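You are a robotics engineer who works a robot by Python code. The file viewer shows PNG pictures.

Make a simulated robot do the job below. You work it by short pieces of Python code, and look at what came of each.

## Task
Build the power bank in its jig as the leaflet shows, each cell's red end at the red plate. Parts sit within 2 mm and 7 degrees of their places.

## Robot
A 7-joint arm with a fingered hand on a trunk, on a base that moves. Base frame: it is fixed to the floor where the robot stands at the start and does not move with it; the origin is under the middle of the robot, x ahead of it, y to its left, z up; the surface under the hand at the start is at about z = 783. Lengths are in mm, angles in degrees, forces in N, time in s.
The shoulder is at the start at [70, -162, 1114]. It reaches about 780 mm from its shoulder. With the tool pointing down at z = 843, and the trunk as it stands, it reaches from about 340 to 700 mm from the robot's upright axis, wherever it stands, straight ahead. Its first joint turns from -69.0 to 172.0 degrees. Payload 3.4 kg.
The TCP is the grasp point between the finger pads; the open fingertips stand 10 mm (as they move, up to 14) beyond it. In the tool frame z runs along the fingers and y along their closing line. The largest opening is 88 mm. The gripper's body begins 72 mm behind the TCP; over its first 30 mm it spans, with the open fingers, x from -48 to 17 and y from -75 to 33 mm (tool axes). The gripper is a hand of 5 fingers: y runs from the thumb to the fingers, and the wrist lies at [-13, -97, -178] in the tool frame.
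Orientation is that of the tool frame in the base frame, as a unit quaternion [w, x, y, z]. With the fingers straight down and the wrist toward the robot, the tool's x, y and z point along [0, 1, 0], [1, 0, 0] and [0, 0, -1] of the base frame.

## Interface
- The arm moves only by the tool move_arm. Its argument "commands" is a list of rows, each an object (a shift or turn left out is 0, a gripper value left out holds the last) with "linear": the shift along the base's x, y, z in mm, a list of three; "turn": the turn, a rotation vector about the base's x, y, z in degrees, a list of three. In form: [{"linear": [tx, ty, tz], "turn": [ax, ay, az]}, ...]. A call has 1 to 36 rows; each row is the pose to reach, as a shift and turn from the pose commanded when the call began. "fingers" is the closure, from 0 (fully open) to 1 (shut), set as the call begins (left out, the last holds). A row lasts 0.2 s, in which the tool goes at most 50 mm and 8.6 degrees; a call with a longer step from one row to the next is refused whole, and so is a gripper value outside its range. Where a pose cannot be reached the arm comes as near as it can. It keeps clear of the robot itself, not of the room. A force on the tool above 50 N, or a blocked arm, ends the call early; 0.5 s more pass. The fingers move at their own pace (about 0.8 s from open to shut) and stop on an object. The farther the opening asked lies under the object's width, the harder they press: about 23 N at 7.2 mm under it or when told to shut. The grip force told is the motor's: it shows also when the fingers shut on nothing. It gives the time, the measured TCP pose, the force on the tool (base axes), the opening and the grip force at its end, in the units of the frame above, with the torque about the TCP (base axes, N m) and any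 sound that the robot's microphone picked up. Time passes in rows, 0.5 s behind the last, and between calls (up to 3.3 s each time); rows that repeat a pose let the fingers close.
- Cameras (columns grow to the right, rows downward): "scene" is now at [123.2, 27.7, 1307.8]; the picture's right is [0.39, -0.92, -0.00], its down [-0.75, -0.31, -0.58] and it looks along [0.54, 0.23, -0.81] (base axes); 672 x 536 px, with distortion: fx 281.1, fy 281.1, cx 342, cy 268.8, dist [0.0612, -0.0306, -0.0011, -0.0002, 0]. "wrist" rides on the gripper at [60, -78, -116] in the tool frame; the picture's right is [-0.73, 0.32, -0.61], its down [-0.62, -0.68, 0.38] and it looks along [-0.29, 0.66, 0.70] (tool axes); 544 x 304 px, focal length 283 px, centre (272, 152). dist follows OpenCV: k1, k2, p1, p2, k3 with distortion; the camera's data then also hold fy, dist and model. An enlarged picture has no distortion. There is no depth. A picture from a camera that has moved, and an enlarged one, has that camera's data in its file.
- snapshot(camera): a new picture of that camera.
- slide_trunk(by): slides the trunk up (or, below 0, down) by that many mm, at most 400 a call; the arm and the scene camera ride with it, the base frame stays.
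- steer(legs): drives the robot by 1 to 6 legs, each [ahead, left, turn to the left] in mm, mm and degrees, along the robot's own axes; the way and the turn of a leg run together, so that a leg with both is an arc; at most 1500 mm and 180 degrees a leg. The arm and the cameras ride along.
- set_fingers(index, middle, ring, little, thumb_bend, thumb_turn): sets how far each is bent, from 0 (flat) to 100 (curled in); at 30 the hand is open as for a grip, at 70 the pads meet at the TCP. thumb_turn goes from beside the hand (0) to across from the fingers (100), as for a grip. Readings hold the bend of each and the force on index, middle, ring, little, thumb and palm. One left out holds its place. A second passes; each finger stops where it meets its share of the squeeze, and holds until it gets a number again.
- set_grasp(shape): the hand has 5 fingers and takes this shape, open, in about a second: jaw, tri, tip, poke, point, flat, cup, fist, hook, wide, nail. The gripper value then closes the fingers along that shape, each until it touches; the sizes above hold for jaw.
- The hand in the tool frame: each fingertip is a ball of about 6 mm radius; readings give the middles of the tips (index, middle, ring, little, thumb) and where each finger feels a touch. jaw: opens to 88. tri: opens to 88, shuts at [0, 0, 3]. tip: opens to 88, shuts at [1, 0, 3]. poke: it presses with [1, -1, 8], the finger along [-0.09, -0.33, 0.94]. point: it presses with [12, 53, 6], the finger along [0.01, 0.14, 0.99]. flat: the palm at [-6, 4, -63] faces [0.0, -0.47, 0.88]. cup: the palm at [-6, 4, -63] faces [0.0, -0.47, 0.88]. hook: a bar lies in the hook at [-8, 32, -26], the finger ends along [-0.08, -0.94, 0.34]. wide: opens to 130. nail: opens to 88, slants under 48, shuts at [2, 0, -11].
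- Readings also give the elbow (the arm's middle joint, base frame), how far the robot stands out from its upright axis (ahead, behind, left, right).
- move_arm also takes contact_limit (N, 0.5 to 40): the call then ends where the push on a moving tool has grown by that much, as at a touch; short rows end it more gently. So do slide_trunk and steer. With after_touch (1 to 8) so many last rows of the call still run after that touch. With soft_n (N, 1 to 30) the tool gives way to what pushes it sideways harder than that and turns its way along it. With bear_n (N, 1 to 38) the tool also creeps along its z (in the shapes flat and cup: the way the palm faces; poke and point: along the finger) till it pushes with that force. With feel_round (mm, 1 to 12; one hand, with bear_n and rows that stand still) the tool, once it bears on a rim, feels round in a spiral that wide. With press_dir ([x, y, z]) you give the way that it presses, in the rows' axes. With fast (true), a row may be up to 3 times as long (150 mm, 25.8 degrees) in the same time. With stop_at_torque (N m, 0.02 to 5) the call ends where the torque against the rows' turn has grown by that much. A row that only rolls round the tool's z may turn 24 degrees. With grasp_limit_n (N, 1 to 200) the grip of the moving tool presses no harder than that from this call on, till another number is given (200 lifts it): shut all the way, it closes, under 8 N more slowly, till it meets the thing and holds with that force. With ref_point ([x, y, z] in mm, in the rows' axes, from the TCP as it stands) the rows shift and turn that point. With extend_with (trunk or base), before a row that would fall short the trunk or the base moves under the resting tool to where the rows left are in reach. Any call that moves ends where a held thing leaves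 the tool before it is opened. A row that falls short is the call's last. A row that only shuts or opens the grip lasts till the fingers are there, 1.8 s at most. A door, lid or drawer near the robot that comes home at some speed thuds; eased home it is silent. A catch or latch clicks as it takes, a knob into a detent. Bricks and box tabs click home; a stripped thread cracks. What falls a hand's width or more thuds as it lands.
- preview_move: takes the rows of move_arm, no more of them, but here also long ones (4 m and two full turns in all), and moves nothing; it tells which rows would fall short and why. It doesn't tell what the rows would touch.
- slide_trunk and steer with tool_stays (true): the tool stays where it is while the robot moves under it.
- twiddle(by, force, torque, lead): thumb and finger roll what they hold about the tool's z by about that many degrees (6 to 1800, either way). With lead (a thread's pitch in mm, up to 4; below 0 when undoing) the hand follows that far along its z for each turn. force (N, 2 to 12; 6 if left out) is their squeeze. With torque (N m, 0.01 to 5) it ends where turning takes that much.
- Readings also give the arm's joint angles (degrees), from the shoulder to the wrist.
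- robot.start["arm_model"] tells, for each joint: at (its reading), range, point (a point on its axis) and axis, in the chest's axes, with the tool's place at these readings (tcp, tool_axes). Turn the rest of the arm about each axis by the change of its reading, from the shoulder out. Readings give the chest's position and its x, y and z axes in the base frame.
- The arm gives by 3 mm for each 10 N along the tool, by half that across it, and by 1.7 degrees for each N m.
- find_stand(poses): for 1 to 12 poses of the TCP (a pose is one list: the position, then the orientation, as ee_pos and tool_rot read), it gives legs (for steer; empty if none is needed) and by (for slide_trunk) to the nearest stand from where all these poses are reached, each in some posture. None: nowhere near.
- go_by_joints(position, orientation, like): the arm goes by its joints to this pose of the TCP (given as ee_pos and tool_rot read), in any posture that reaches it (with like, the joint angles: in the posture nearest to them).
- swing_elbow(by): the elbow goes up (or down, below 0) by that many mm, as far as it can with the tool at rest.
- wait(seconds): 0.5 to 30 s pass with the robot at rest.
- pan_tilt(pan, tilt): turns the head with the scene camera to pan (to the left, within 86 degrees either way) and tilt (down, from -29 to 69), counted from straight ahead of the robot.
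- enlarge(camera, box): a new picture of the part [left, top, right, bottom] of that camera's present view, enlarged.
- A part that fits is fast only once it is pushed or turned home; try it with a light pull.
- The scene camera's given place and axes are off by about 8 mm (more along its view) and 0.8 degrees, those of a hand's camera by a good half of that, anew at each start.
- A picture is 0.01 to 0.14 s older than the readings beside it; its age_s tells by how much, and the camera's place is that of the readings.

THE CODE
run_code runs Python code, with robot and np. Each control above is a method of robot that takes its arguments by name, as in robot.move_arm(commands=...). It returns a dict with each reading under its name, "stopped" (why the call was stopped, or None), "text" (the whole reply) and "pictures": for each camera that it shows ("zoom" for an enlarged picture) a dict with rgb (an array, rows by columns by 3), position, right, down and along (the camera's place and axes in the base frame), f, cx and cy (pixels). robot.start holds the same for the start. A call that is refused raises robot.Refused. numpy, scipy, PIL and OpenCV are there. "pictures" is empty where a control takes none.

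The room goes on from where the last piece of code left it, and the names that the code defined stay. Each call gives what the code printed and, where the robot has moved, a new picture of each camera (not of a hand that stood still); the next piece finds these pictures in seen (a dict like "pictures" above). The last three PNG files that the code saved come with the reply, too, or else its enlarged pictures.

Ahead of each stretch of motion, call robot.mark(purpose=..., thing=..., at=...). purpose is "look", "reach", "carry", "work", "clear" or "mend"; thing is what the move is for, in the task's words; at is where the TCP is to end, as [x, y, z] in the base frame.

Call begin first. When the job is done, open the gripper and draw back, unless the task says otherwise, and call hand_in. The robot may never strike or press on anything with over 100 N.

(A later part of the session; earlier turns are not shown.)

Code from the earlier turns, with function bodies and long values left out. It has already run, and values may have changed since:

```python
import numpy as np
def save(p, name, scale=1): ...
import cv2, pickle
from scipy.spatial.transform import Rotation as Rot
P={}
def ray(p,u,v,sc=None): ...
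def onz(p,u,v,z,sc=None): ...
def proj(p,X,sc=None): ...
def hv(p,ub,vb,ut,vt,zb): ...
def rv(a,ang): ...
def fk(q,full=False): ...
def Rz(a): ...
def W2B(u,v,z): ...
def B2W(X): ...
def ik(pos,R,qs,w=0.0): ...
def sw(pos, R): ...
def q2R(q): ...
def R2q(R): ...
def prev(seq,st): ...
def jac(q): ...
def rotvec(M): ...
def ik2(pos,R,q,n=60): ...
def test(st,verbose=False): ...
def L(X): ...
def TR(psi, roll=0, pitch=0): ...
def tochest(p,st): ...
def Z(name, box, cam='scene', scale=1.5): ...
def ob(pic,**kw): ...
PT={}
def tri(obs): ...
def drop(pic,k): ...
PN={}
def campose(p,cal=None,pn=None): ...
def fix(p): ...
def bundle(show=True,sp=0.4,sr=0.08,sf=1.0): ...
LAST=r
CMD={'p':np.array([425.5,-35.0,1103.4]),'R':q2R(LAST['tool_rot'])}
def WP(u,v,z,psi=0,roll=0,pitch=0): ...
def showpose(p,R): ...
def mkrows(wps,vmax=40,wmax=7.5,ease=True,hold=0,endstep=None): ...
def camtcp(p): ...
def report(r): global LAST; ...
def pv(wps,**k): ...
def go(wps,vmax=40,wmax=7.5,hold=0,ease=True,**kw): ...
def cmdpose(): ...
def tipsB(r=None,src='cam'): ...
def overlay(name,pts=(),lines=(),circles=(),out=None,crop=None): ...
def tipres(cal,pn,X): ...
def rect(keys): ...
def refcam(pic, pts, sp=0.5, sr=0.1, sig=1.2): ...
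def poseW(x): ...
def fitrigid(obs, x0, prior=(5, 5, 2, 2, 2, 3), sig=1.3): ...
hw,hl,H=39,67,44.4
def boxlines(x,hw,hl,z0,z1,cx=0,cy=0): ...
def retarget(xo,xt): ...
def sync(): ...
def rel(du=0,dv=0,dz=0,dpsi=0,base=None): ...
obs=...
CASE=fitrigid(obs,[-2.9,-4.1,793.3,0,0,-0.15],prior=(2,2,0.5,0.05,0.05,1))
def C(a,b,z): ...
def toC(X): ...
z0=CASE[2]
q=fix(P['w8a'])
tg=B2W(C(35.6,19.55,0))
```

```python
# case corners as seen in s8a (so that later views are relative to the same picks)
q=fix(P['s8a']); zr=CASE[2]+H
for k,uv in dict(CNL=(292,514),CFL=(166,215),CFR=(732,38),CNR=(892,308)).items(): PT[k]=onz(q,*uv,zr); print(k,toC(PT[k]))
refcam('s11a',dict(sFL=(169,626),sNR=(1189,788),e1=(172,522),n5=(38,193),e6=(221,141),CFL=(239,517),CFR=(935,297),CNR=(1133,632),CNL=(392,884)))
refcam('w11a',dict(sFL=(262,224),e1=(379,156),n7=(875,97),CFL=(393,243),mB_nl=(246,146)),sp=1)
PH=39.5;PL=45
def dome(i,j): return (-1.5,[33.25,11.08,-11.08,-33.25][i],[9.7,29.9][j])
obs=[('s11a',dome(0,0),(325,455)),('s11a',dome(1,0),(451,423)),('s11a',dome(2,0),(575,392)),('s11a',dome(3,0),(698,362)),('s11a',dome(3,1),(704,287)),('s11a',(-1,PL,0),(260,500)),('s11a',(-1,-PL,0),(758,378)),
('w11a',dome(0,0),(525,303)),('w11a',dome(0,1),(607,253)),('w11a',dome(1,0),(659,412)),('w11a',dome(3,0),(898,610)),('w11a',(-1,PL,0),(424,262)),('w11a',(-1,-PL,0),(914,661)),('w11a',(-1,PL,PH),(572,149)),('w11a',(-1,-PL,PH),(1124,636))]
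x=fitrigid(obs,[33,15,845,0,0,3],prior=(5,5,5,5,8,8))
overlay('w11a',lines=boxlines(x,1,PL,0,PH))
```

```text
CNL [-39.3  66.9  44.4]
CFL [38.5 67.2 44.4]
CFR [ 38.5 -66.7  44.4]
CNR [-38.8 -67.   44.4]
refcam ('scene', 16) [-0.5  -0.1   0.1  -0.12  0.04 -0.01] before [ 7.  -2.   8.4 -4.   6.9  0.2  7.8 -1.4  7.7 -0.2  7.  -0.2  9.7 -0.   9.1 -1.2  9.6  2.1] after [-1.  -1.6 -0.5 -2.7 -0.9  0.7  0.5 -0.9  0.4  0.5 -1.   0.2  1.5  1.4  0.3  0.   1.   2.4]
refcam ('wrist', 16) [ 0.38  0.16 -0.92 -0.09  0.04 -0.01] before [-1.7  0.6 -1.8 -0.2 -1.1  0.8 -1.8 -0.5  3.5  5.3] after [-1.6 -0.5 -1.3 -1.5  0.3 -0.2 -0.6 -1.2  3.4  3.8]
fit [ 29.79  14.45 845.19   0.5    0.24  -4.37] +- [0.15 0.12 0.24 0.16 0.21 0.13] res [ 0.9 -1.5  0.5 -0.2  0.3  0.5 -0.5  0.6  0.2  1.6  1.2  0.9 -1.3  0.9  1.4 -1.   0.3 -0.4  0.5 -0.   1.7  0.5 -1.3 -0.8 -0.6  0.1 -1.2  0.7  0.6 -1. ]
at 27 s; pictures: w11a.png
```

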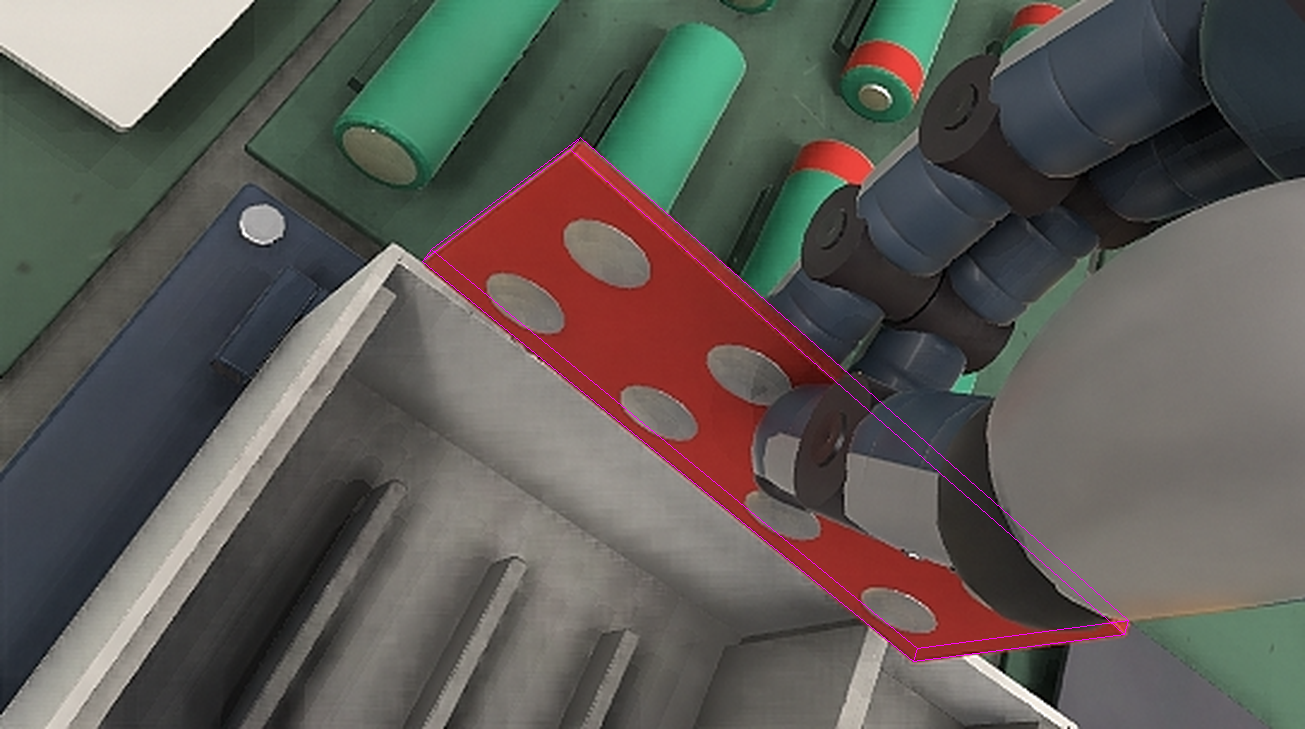

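```python
XT=np.array([32.8,15.3,838.5,0,0,-0.35])
r=go([retarget(x,XT)],vmax=4,wmax=2.5,hold=1)
p=Z('w12a',[130,130,330,290],cam='wrist',scale=2.4)
p=Z('s12a',[300,215,400,300],scale=1.8)
```

```text
t 28.2 stopped: None
 cmd  [ 35.7  17.6 872.3   3.6  -0.5  -0.2]
 read [ 36.1  17.  872.9   3.3  -0.2  -0.3]
 cam  [ 35.8  16.6 872.9   3.1  -0.1  -0.3]
 F(work) [-0.  -0.3 -0.6] gap 0.2 grip 9.8 ff [4.6, 5.3, 0.2, 0.0, 9.8, 0.0] q [104.3, 46.3, -122.4, 131.1, 42.0, -62.3, 91.9] chest z 1113.4
 tips [[7.0, 5.3, 3.5], [-6.5, 4.2, 4.3], [-20.6, -4.3, -55.0], [-30.6, -4.8, -59.3], [-0.4, -5.0, 3.1]]
 > touch: [[8.1, 0.5, 3.8], [-4.9, 0.5, 3.3], -, -, [0.2, -1.4, 3.1]]
 > joints allow a turn about the tool's z of: [120.0, -40.0]
at 28 s; pictures: scene, wrist, w12a.png, s12a.png
```

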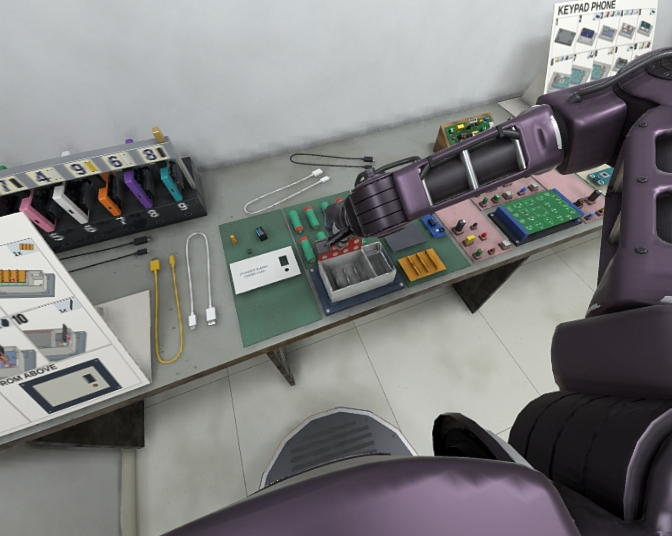

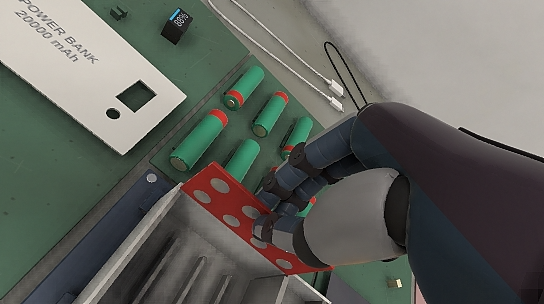

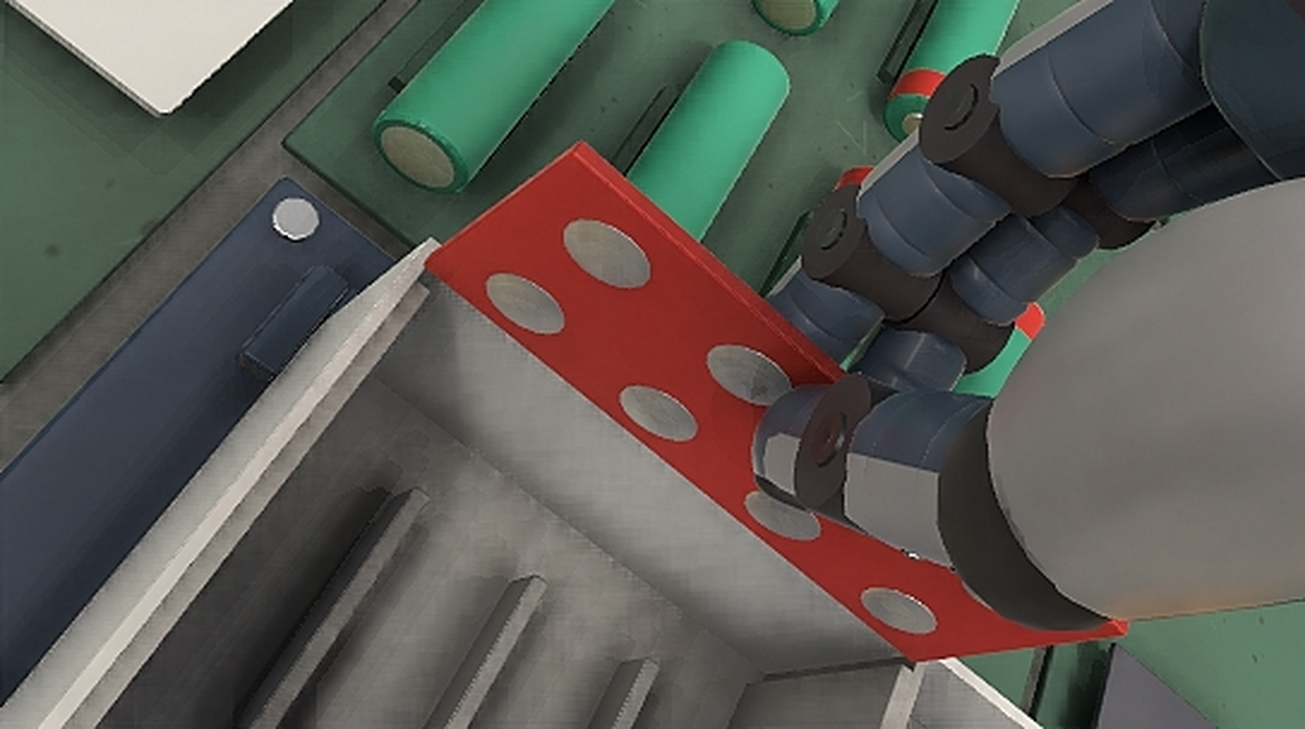

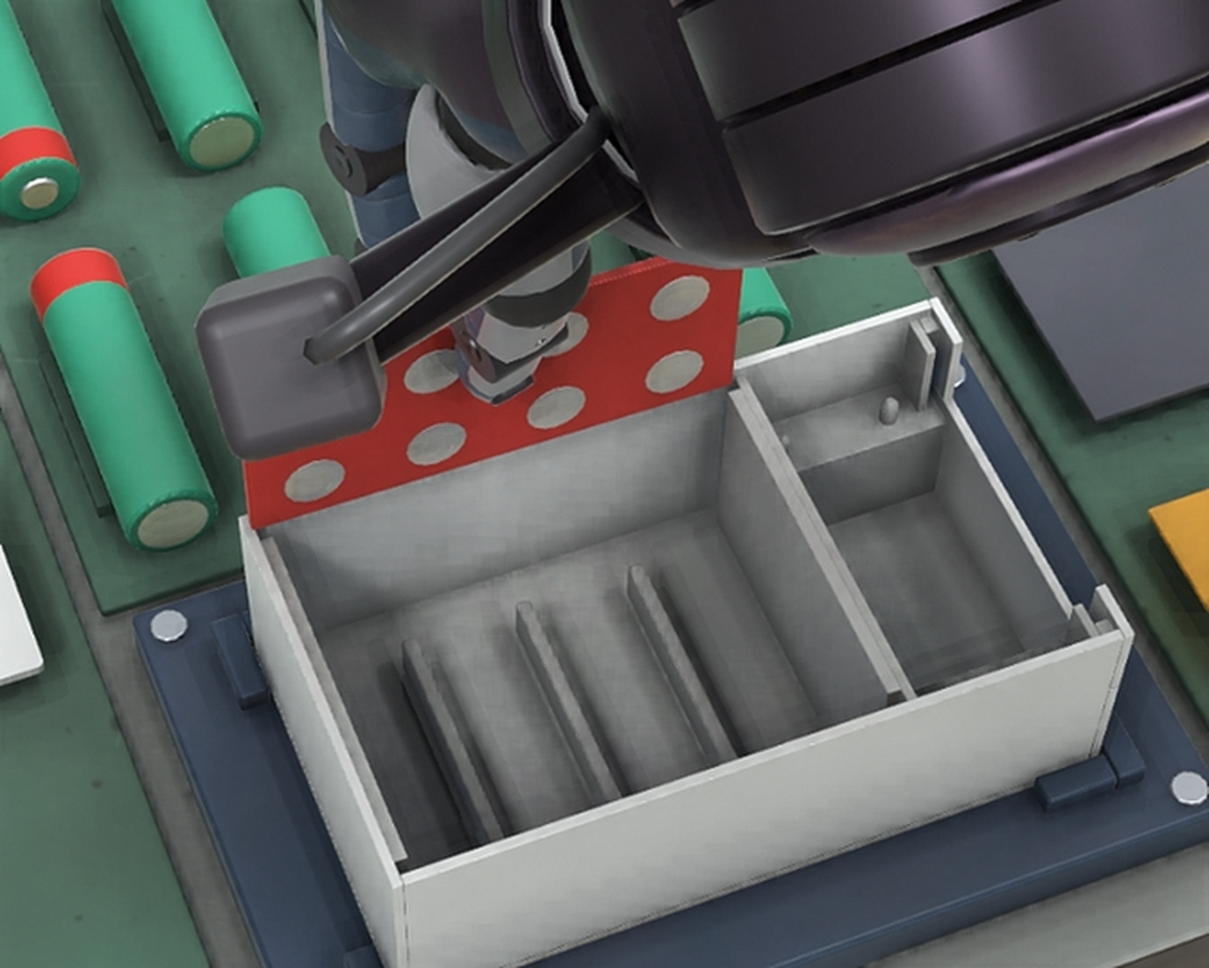

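```python
refcam('s12a',dict(sFL=(169,626),sNR=(1189,788),e1=(172,522),n5=(38,193),e6=(221,141),CFL=(239,517),CFR=(935,297),CNR=(1133,632),CNL=(392,884)))
refcam('w12a',dict(sFL=(295.5,218.5),e1=(417,156),CFL=(430,238)),sp=1)
obs=[('s12a',dome(0,0),(314.5,481)),('s12a',dome(1,0),(436.5,444)),('s12a',dome(2,0),(556,408)),('s12a',dome(3,0),(673.5,372)),('s12a',dome(3,1),(679.5,298)),('s12a',(-1,PL,0),(252,529)),('s12a',(-1,-PL,0),(733,387))]+[('w12a',m,uv) for a,m,uv in obs if a=='w11a']
x=fitrigid(obs,XT,prior=(5,5,5,5,8,8))
t,R=poseW(x); print('ends in case frame',toC(t+R@[0,45,0]),toC(t+R@[0,-45,0]))
p=Z('w12b',[160,165,205,205],cam='wrist',scale=1.8)
p=Z('w12c',[262,255,307,295],cam='wrist',scale=1.8)
```

```text
refcam ('scene', 17) [-0.54 -0.09  0.11 -0.12  0.05 -0.01] before [ 7.2 -1.7  8.6 -3.6  7.1  0.5  8.  -1.1  7.8  0.1  7.2  0.2  9.9  0.3  9.4 -0.8  9.8  2.6] after [-1.  -1.6 -0.5 -2.7 -0.9  0.6  0.4 -1.   0.4  0.5 -1.   0.2  1.6  1.4  0.3  0.   1.   2.5]
refcam ('wrist', 17) [-0.54  0.33 -0.41  0.    0.06  0.  ] before [-5.2  4.9 -4.8  4.  -5.8  4. ] after [-0.1  0.8 -0.1  0.2  0.  -0.7]
fit [ 32.95  16.54 836.97   0.48   0.36  -1.13] +- [0.16 0.12 0.25 0.17 0.21 0.13] res [-0.4 -1.4 -0.6 -0.5 -0.3 -0.   0.2  1.  -0.   2.2 -0.6  0.2 -2.  -0.9  1.8 -0.2  0.4 -0.2  0.5  0.6  1.5  1.  -0.5  0.6 -0.6  1.2 -1.   0.9 -0.2 -1.7]
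ends in case frame [36.1 65.8 44.6] [ 35.1 -24.2  43.9]
at 28 s; pictures: w12b.png, w12c.png
```

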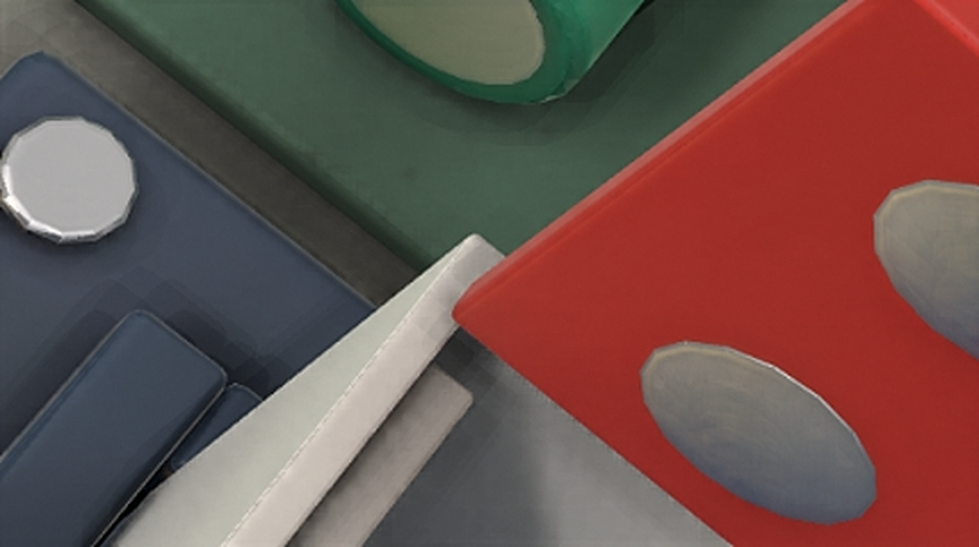

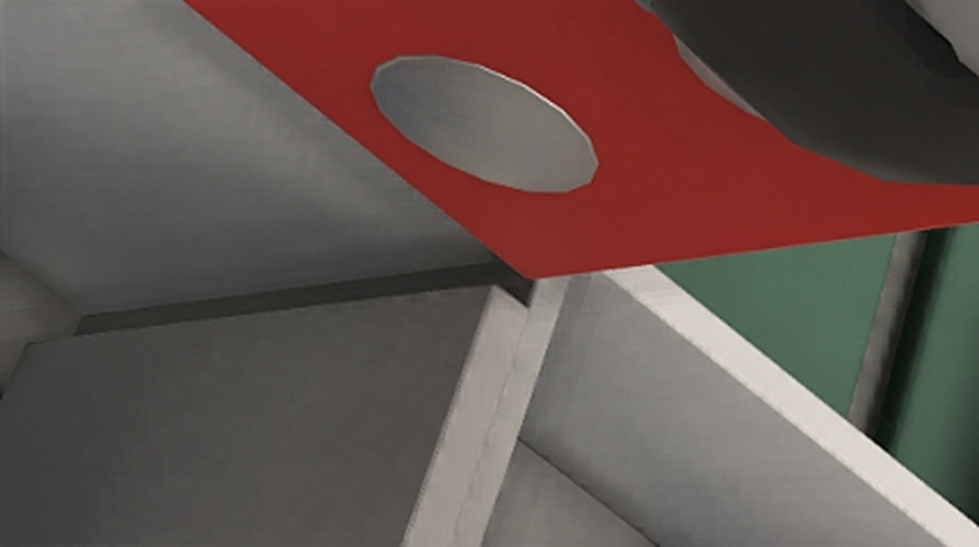

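```python
w1=retarget(x,[32.9,15.35,837.2,0.3,0.2,-0.45]); w2=rel(0,0,-6,base=w1)
rows=mkrows([w1],ease=False,hold=1); 
def go2(parts,**kw):
    # parts: list of (waypoints, options); one call
    base=dict(CMD); rows=[]
    for wps,o in parts:
        rr=mkrows(wps,**o)
        for w in rr:
            p=CMD['p']+np.array(w['linear']); R=Rot.from_rotvec(np.radians(w['turn'])).as_matrix()@CMD['R']
            rows.append({'linear':[float(v) for v in p-base['p']],'turn':[float(v) for v in np.degrees(Rot.from_matrix(R@base['R'].T).as_rotvec())]})
        CMD['p'],CMD['R']=wps[-1][0].copy(),wps[-1][1].copy()
    try: r=robot.move_arm(commands=rows,**kw)
    except Exception as e:
        CMD.update(base); raise
    report(r)
    if r['stopped']: sync()
    return r
r=go2([([w1],dict(ease=False,hold=1)),([w2],dict(vmax=2,ease=False))],contact_limit=2.5)
p=Z('w13a',[130,130,330,290],cam='wrist',scale=2.4)
p=Z('s13a',[300,215,400,300],scale=1.8)
```

```text
t 29.5 stopped: None
 cmd  [ 35.5  16.6 866.5   4.3  -0.7  -0.4]
 read [ 35.9  16.4 867.5   4.2  -0.8  -0.2]
 cam  [ 35.2  14.4 867.1   4.4  -0.7  -0.4]
 F(work) [-0.2  1.   1.2] gap 0.2 grip 10.6 ff [4.4, 5.8, 0.1, 0.0, 10.1, 0.0] q [105.4, 46.0, -124.2, 131.1, 41.2, -61.3, 91.8] chest z 1110.3
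 tips [[7.0, 5.3, 3.5], [-7.2, 4.1, 3.3], [-20.6, -4.3, -55.0], [-30.6, -4.8, -59.3], [1.0, -4.3, 2.7]]
 > touch: [[7.9, 1.0, 2.4], [-5.9, -0.6, 3.5], -, -, [-0.4, -0.6, 2.7]]
 > joints allow a turn about the tool's z of: [120.0, -40.0]
at 30 s; pictures: scene, wrist, w13a.png, s13a.png
```

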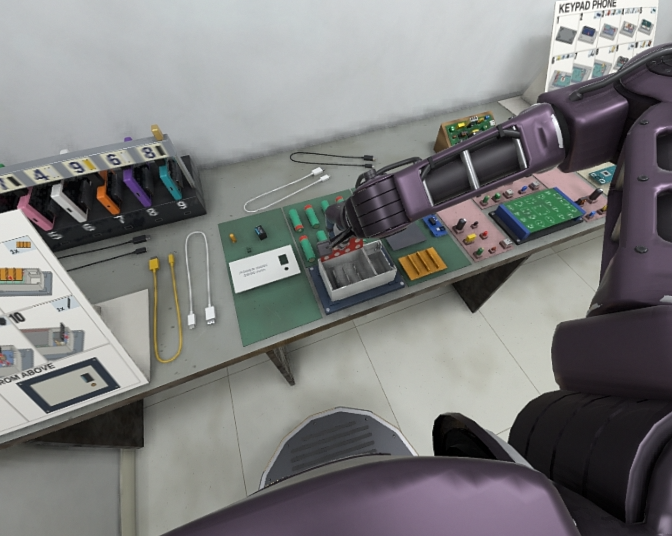

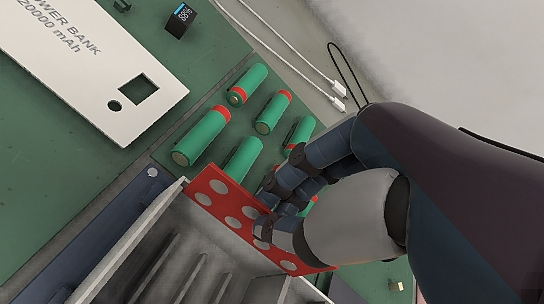

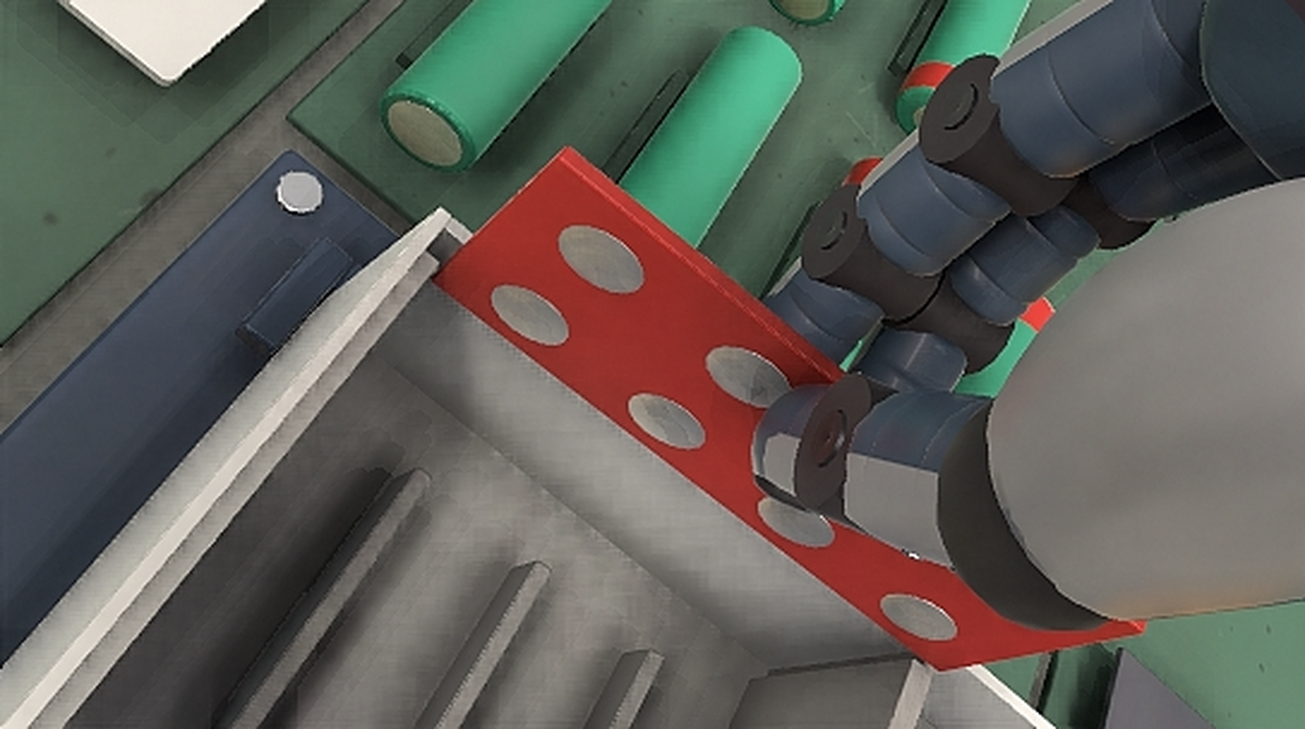

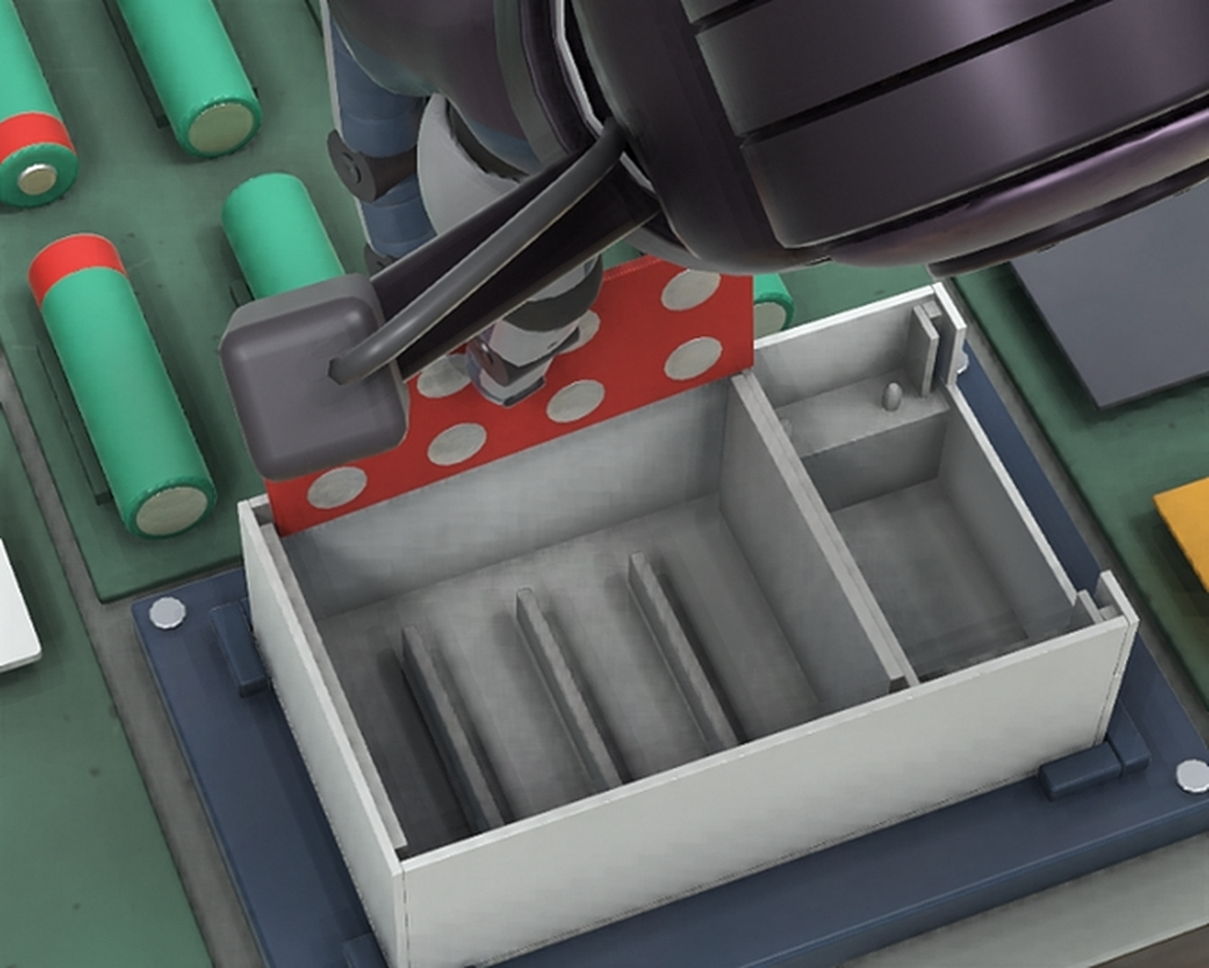

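```python
refcam('s13a',dict(sFL=(167,612),sNR=(1193,776),e1=(170,510),n5=(36,179),e6=(220,126),CFL=(238,503),CFR=(939,282),CNR=(1139,619),CNL=(392,872)))
refcam('w13a',dict(sFL=(299.5,192),e1=(424,134),CFL=(440,207)),sp=1)
obs=[('s13a',dome(0,0),(337,487)),('s13a',dome(1,0),(457,444)),('s13a',dome(2,0),(575,401)),('s13a',dome(3,0),(693,358)),('s13a',(-1,-PL,0),(753,367)),
('w13a',dome(0,0),(529,315)),('w13a',dome(0,1),(601,259)),('w13a',dome(1,0),(667,421)),('w13a',dome(3,0),(918,617)),('w13a',(-1,PL,0),(433,278)),('w13a',(-1,-PL,0),(939,671)),('w13a',(-1,PL,PH),(560,154)),('w13a',(-1,-PL,PH),(1141,634))]
x=fitrigid(obs,[33,14,832,-3,0,0],prior=(5,5,5,5,8,8))
t,R=poseW(x); print('ends in case frame',toC(t+R@[0,45,0]),toC(t+R@[0,-45,0]),'top',toC(t+R@[0,45,PH]))
```

```text
refcam ('scene', 18) [-0.25 -0.15 -0.03 -0.12  0.07  0.  ] before [ 7.3 -0.2  8.9 -3.6  7.3 -0.3  7.6 -0.8  7.5  1.2  6.7  0.   8.6  0.5  7.5 -1.6  9.2  1.8] after [-0.6 -0.3  0.5 -2.4 -0.4 -0.4  0.4 -1.2  0.4  1.2 -1.1 -0.1  1.   1.6 -0.7 -0.4  0.8  1.9]
refcam ('wrist', 18) [-0.05  0.63 -0.1   0.01 -0.02  0.01] before [-4.1 -1.5 -3.5 -2.6 -5.4 -2.1] after [ 0.1  0.5  0.3 -0.7 -0.4  0.1]
fit [ 33.1   12.14 831.86  -3.98  -0.03  -0.42] +- [0.17 0.13 0.25 0.18 0.22 0.14] res [-0.2 -1.2 -0.3 -1.   0.3 -0.3 -0.4  0.8  0.1  0.   2.2 -0.9  0.9 -0.6  0.2 -0.2  0.5  0.8 -1.7  0.4 -1.   0.6 -1.8  1.4 -0.1 -0.8]
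ends in case frame [35.8 61.3 36. ] [ 35.8 -28.5  42.2] top [35.7 64.1 75.4]
at 30 s; pictures: none, as the robot has not moved
```

```python
robot.mark(purpose='mend',thing='red plate',at=[float(v) for v in W2B(35.5,18,860)])
w1=retarget(x,[33.0,15.7,833.9,-2,0,-0.42]); w2=retarget(x,[33.0,15.5,828,-0.5,0,-0.42])
r=go2([([w1],dict(vmax=2,ease=False,hold=1)),([w2],dict(vmax=2,ease=False))],contact_limit=3.5)
p=Z('w14a',[130,130,330,290],cam='wrist',scale=2.4)
p=Z('s14a',[300,215,400,300],scale=1.8)
```

```text
t 31.2 stopped: None
 cmd  [ 35.4  17.8 862.9   4.3   2.8  -0.6]
 read [ 36.   16.3 863.2   4.3   3.1  -0.6]
 cam  [ 35.9  15.4 862.2   4.3   3.   -0.7]
 F(work) [-0.2 -1.2  0.1] gap 0.2 grip 10.6 ff [4.4, 6.1, 0.0, 0.0, 10.3, 0.0] q [103.6, 48.3, -123.5, 130.7, 39.7, -57.8, 92.2] chest z 1110.3
 tips [[7.0, 5.3, 3.5], [-5.6, 4.0, 4.2], [-20.6, -4.3, -55.0], [-30.6, -4.8, -59.3], [0.1, -5.0, 3.0]]
 > touch: [[8.6, 1.1, 2.4], [-6.4, 0.3, 4.5], -, -, [0.1, -0.5, 2.9]]
 > joints allow a turn about the tool's z of: [120.0, -40.0]
at 31 s; pictures: scene, wrist, w14a.png, s14a.png
```

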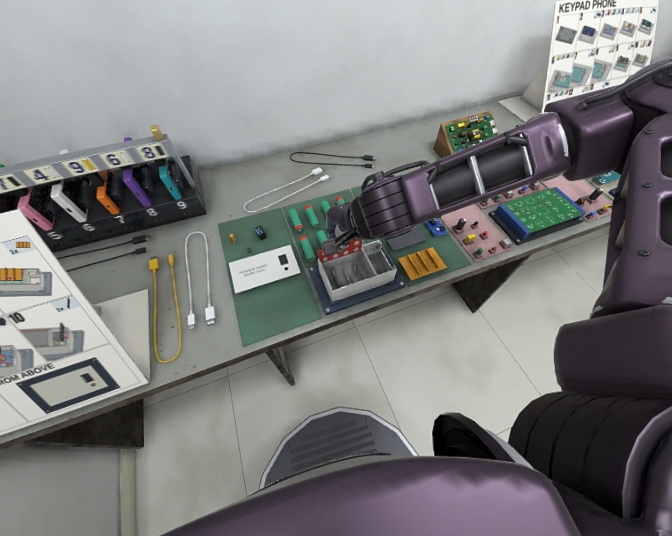

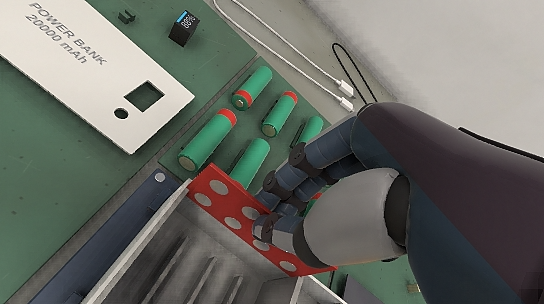

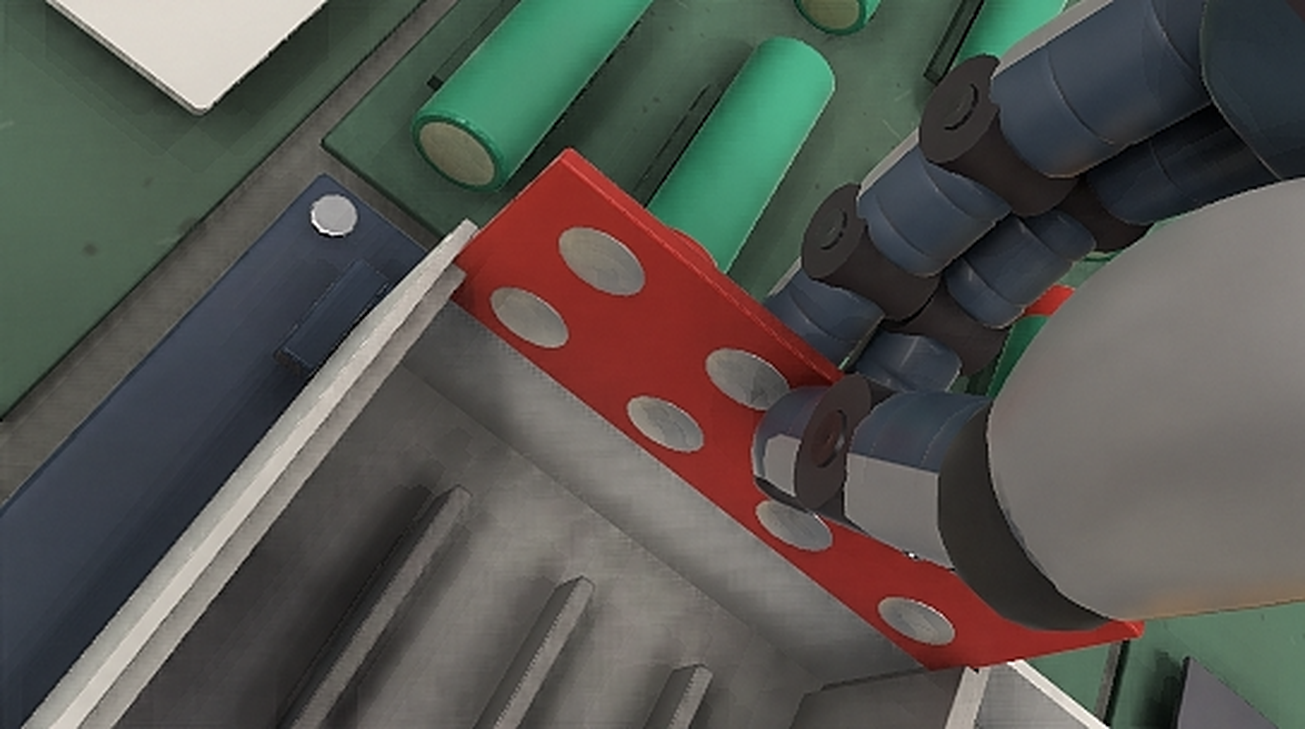

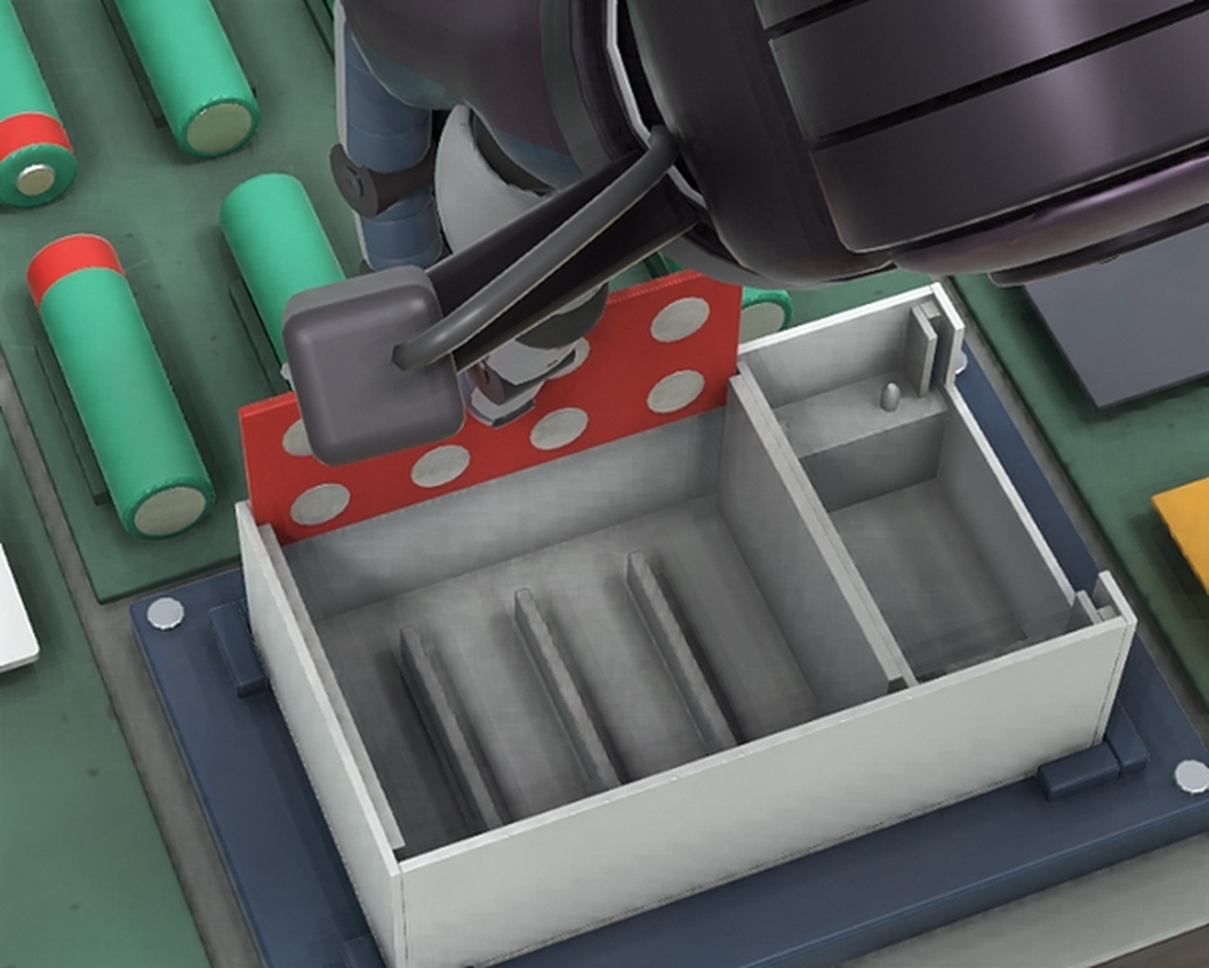

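```python
robot.mark(purpose='carry',thing='red plate',at=[float(v) for v in W2B(35.4,17.6,849)])
r=go2([([rel(0,-0.3,-13.5)],dict(vmax=4,ease=False))],contact_limit=4)
robot.mark(purpose='clear',thing='red plate',at=[float(v) for v in W2B(35.4,17.6,849)])
r=go2([([rel()],dict(ease=False))],fingers=0.85)
p=Z('w15a',[130,130,330,290],cam='wrist',scale=2.4)
p=Z('s15a',[300,215,400,300],scale=1.8)
```

```text
t 32.5 stopped: None
 cmd  [ 35.4  17.5 849.4   4.3   2.8  -0.6]
 read [ 36.1  18.2 850.9   4.3   3.1  -0.6]
 cam  [ 35.4  15.  848.9   4.3   3.   -0.7]
 F(work) [-0.2 -1.6  0.7] gap 0.2 grip 9.3 ff [4.1, 6.1, 0.1, 0.1, 10.1, 0.1] q [101.1, 48.0, -123.6, 129.8, 37.0, -57.6, 93.0] chest z 1110.3
 tips [[7.0, 5.3, 3.5], [-6.8, 4.7, 4.3], [-20.6, -4.3, -55.0], [-30.6, -4.8, -59.3], [0.1, -5.0, 3.0]]
 > touch: [[8.1, 1.5, 3.1], [-7.5, 0.3, 3.7], -, -, [-1.0, -0.8, 3.1]]
 > joints allow a turn about the tool's z of: [120.0, -40.0]
t 33.8 stopped: None
 cmd  [ 35.4  17.5 849.4   4.3   2.8  -0.6]
 read [ 36.   18.5 850.8   4.2   3.2  -0.7]
 cam  [ 35.3  15.4 848.8   4.3   3.   -0.7]
 F(work) [ 0.1  0.8 -0.3] gap 12.7 grip 0.0 ff [0.0, 0.0, 0.1, 0.1, 0.1, 0.0] q [101.1, 48.1, -123.6, 129.8, 37.0, -57.5, 93.0] chest z 1110.3
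 tips [[8.3, 11.8, 2.8], [-6.9, 13.0, 3.9], [-20.6, -6.0, -47.8], [-30.8, -7.0, -55.6], [0.0, -13.8, 2.6]]
 > mean force: [-0.11, -0.27, 0.15]
 > joints allow a turn about the tool's z of: [120.0, -40.0]
at 34 s; pictures: scene, wrist, w15a.png, s15a.png
```

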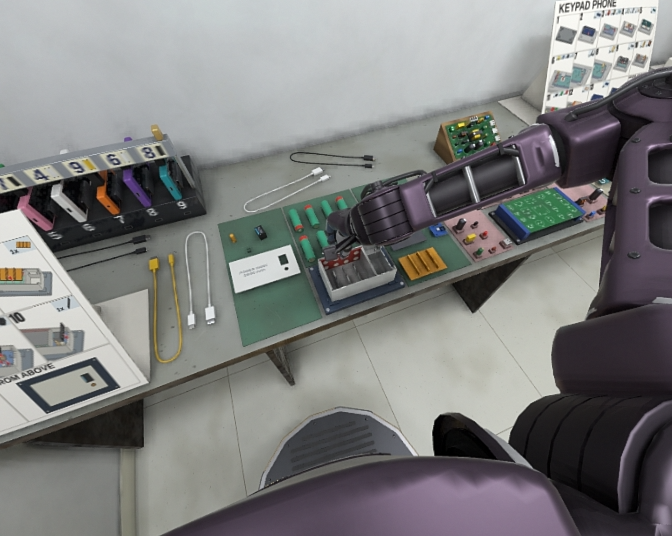

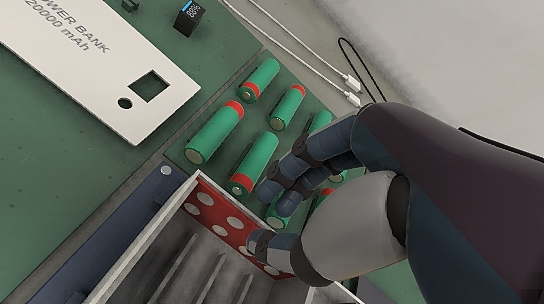

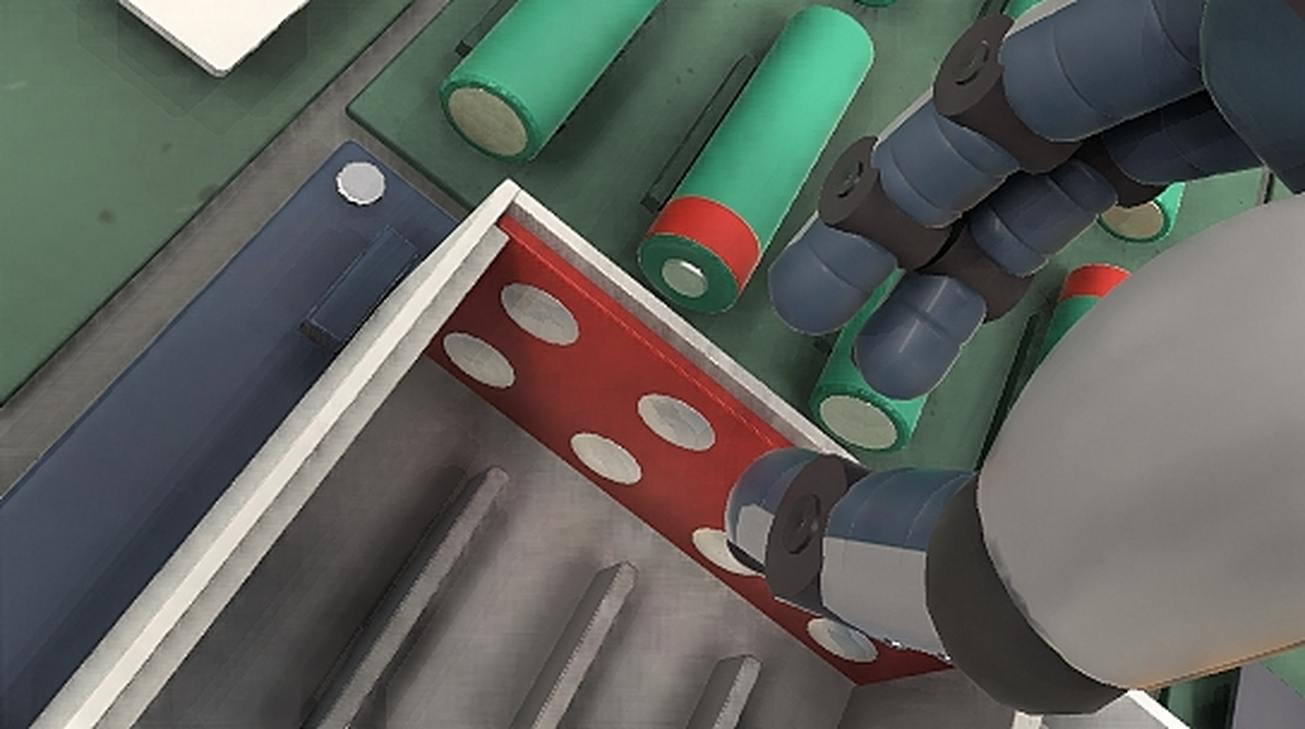

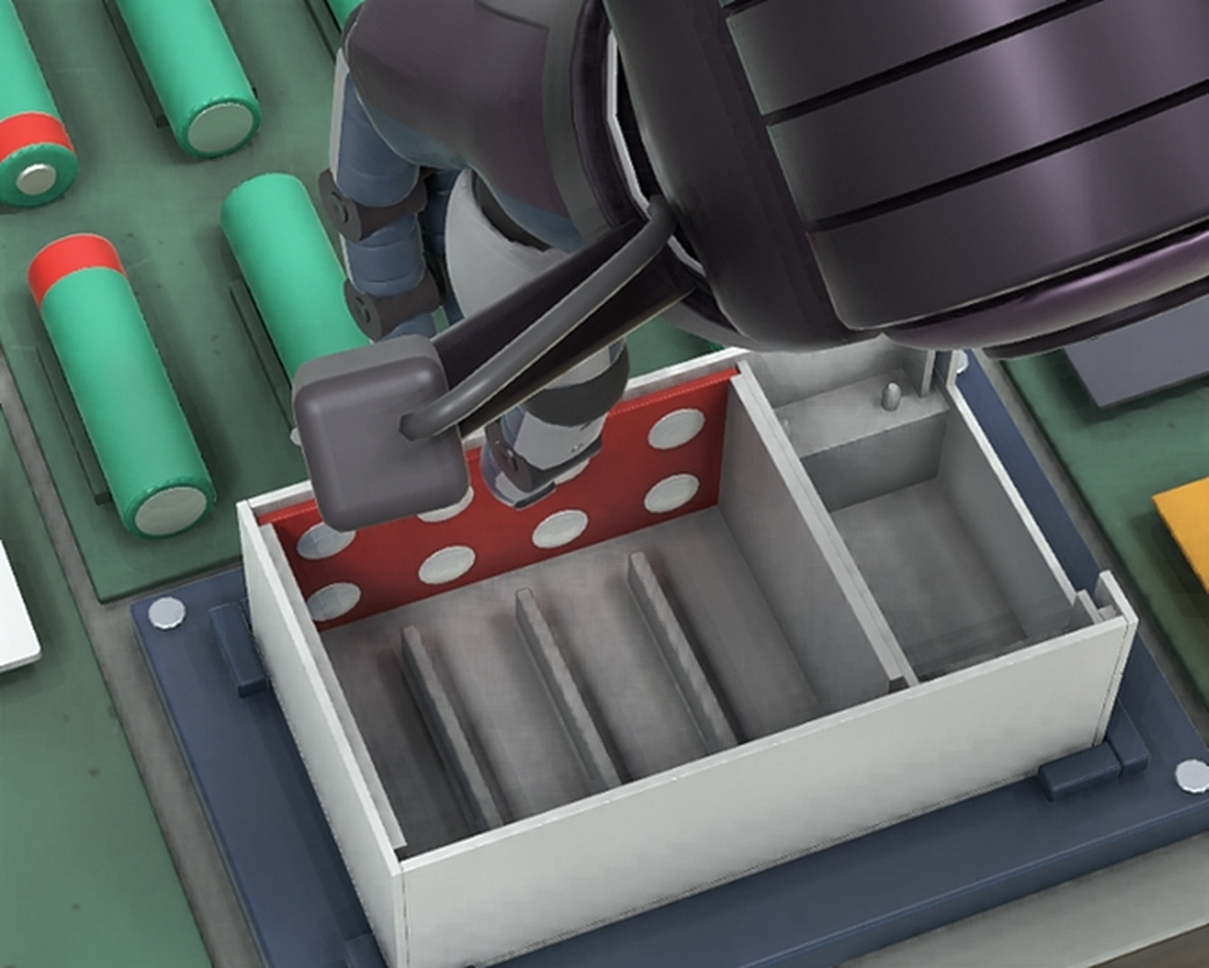

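```python
refcam('w15a',dict(sFL=(360,184),e1=(488,120),CFL=(509,178),n2=(683,278)),sp=1)
def truetcp(pic):
    # hand pose implied by the refined wrist camera
    p=P[pic]; t,R=camtcp(p); n=PN.get(('wrist',p['pid']),np.zeros(6)); D=cv2.Rodrigues(np.radians(n[3:]))[0]
    o=np.array(p['position']); return o+n[:3]+D@(t-o),D@R
t,R=truetcp('w15a'); th=toC(t+R@np.array(LAST['fingertips'][4])); print(showpose(t,R),th)
robot.mark(purpose='work',thing='red plate',at=[float(v) for v in W2B(43,17.5,841)])
w1=rel(32.0-th[0],0,-2); w2=rel(0,0,-9.5,base=w1)
r=go2([([w1],dict(vmax=5,ease=False)),([w2],dict(vmax=2,ease=False))],contact_limit=6)
print(r['text'])
p=Z('w16a',[130,130,330,290],cam='wrist',scale=2.4)
```

```text
refcam ('wrist', 21) [-0.09  1.35  0.2  -0.06 -0.06  0.  ] before [ -5.7  -6.1  -6.7  -4.  -10.3  -5.5  -2.6  -4.5] after [ 1.1 -1.2 -0.9  0.8 -2.   0.5  2.2 -0.3]
[ 35.   16.6 849.2   4.3   3.   -0.7] [23.9 19.9 53.6]
t 35.5 stopped: None
 cmd  [ 43.5  17.5 837.9   4.3   2.8  -0.6]
 read [ 43.1  17.3 838.3   4.2   3.   -0.7]
 cam  [ 42.2  15.9 838.2   4.3   3.1  -0.7]
 F(work) [ 0.2 -0.1  0.3] gap 12.7 grip 0.0 ff [0.0, 0.1, 0.0, 0.0, 0.9, 0.1] q [99.5, 46.8, -124.6, 127.2, 35.2, -55.8, 93.9] chest z 1111.8
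 tips [[8.3, 11.8, 2.8], [-6.9, 13.0, 3.9], [-20.4, -5.0, -47.0], [-31.2, -7.4, -51.8], [0.0, -13.8, 2.6]]
 > touch: [-, -, -, -, [-0.7, -9.3, 3.9]]
 > joints allow a turn about the tool's z of: [120.0, -40.0]
time: 35.5
ee_pos: [492.7, 149.1, 838.3]
tool_rot: [-0.012, 0.767, 0.641, 0.024]
wrist_force: [0.2, -0.2, 0.3]
ft_torque: [0.02, -0.01, -0.01]
finger_gap: 12.7
gripper_force: 0.0
shape: tri
bend: [64.0, 64.0, 95.0, 96.0, 64.0, 100.0]
finger forces: [0.0, 0.1, 0.0, 0.0, 0.9, 0.1]
fingertips: [[8.3, 11.8, 2.8], [-6.9, 13.0, 3.9], [-20.4, -5.0, -47.0], [-31.2, -7.4, -51.8], [0.0, -13.8, 2.6]]
touch: [-, -, -, -, [-0.7, -9.3, 3.9]]
joint angles: [99.5, 46.8, -124.6, 127.2, 35.2, -55.8, 93.9]
elbow: [254.6, -44.0, 1134.7]
joints allow a turn about the tool's z of: [120.0, -40.0]
trunk travel left (down, up): [-599.0, 341.0]
robot x, y, heading: [106.4, 407.4, -20.7]
stands out: [502.0, 261.0, 261.0, 445.0]
chest position: [104.7, 408.4, 1111.8]
chest axes: [[0.935, -0.3546, -0.0005], [0.3546, 0.935, 0.0017], [-0.0002, -0.0017, 1.0]]
head pan, tilt: [-15.1, 57.1]
at 36 s; pictures: scene, wrist, w16a.png
```

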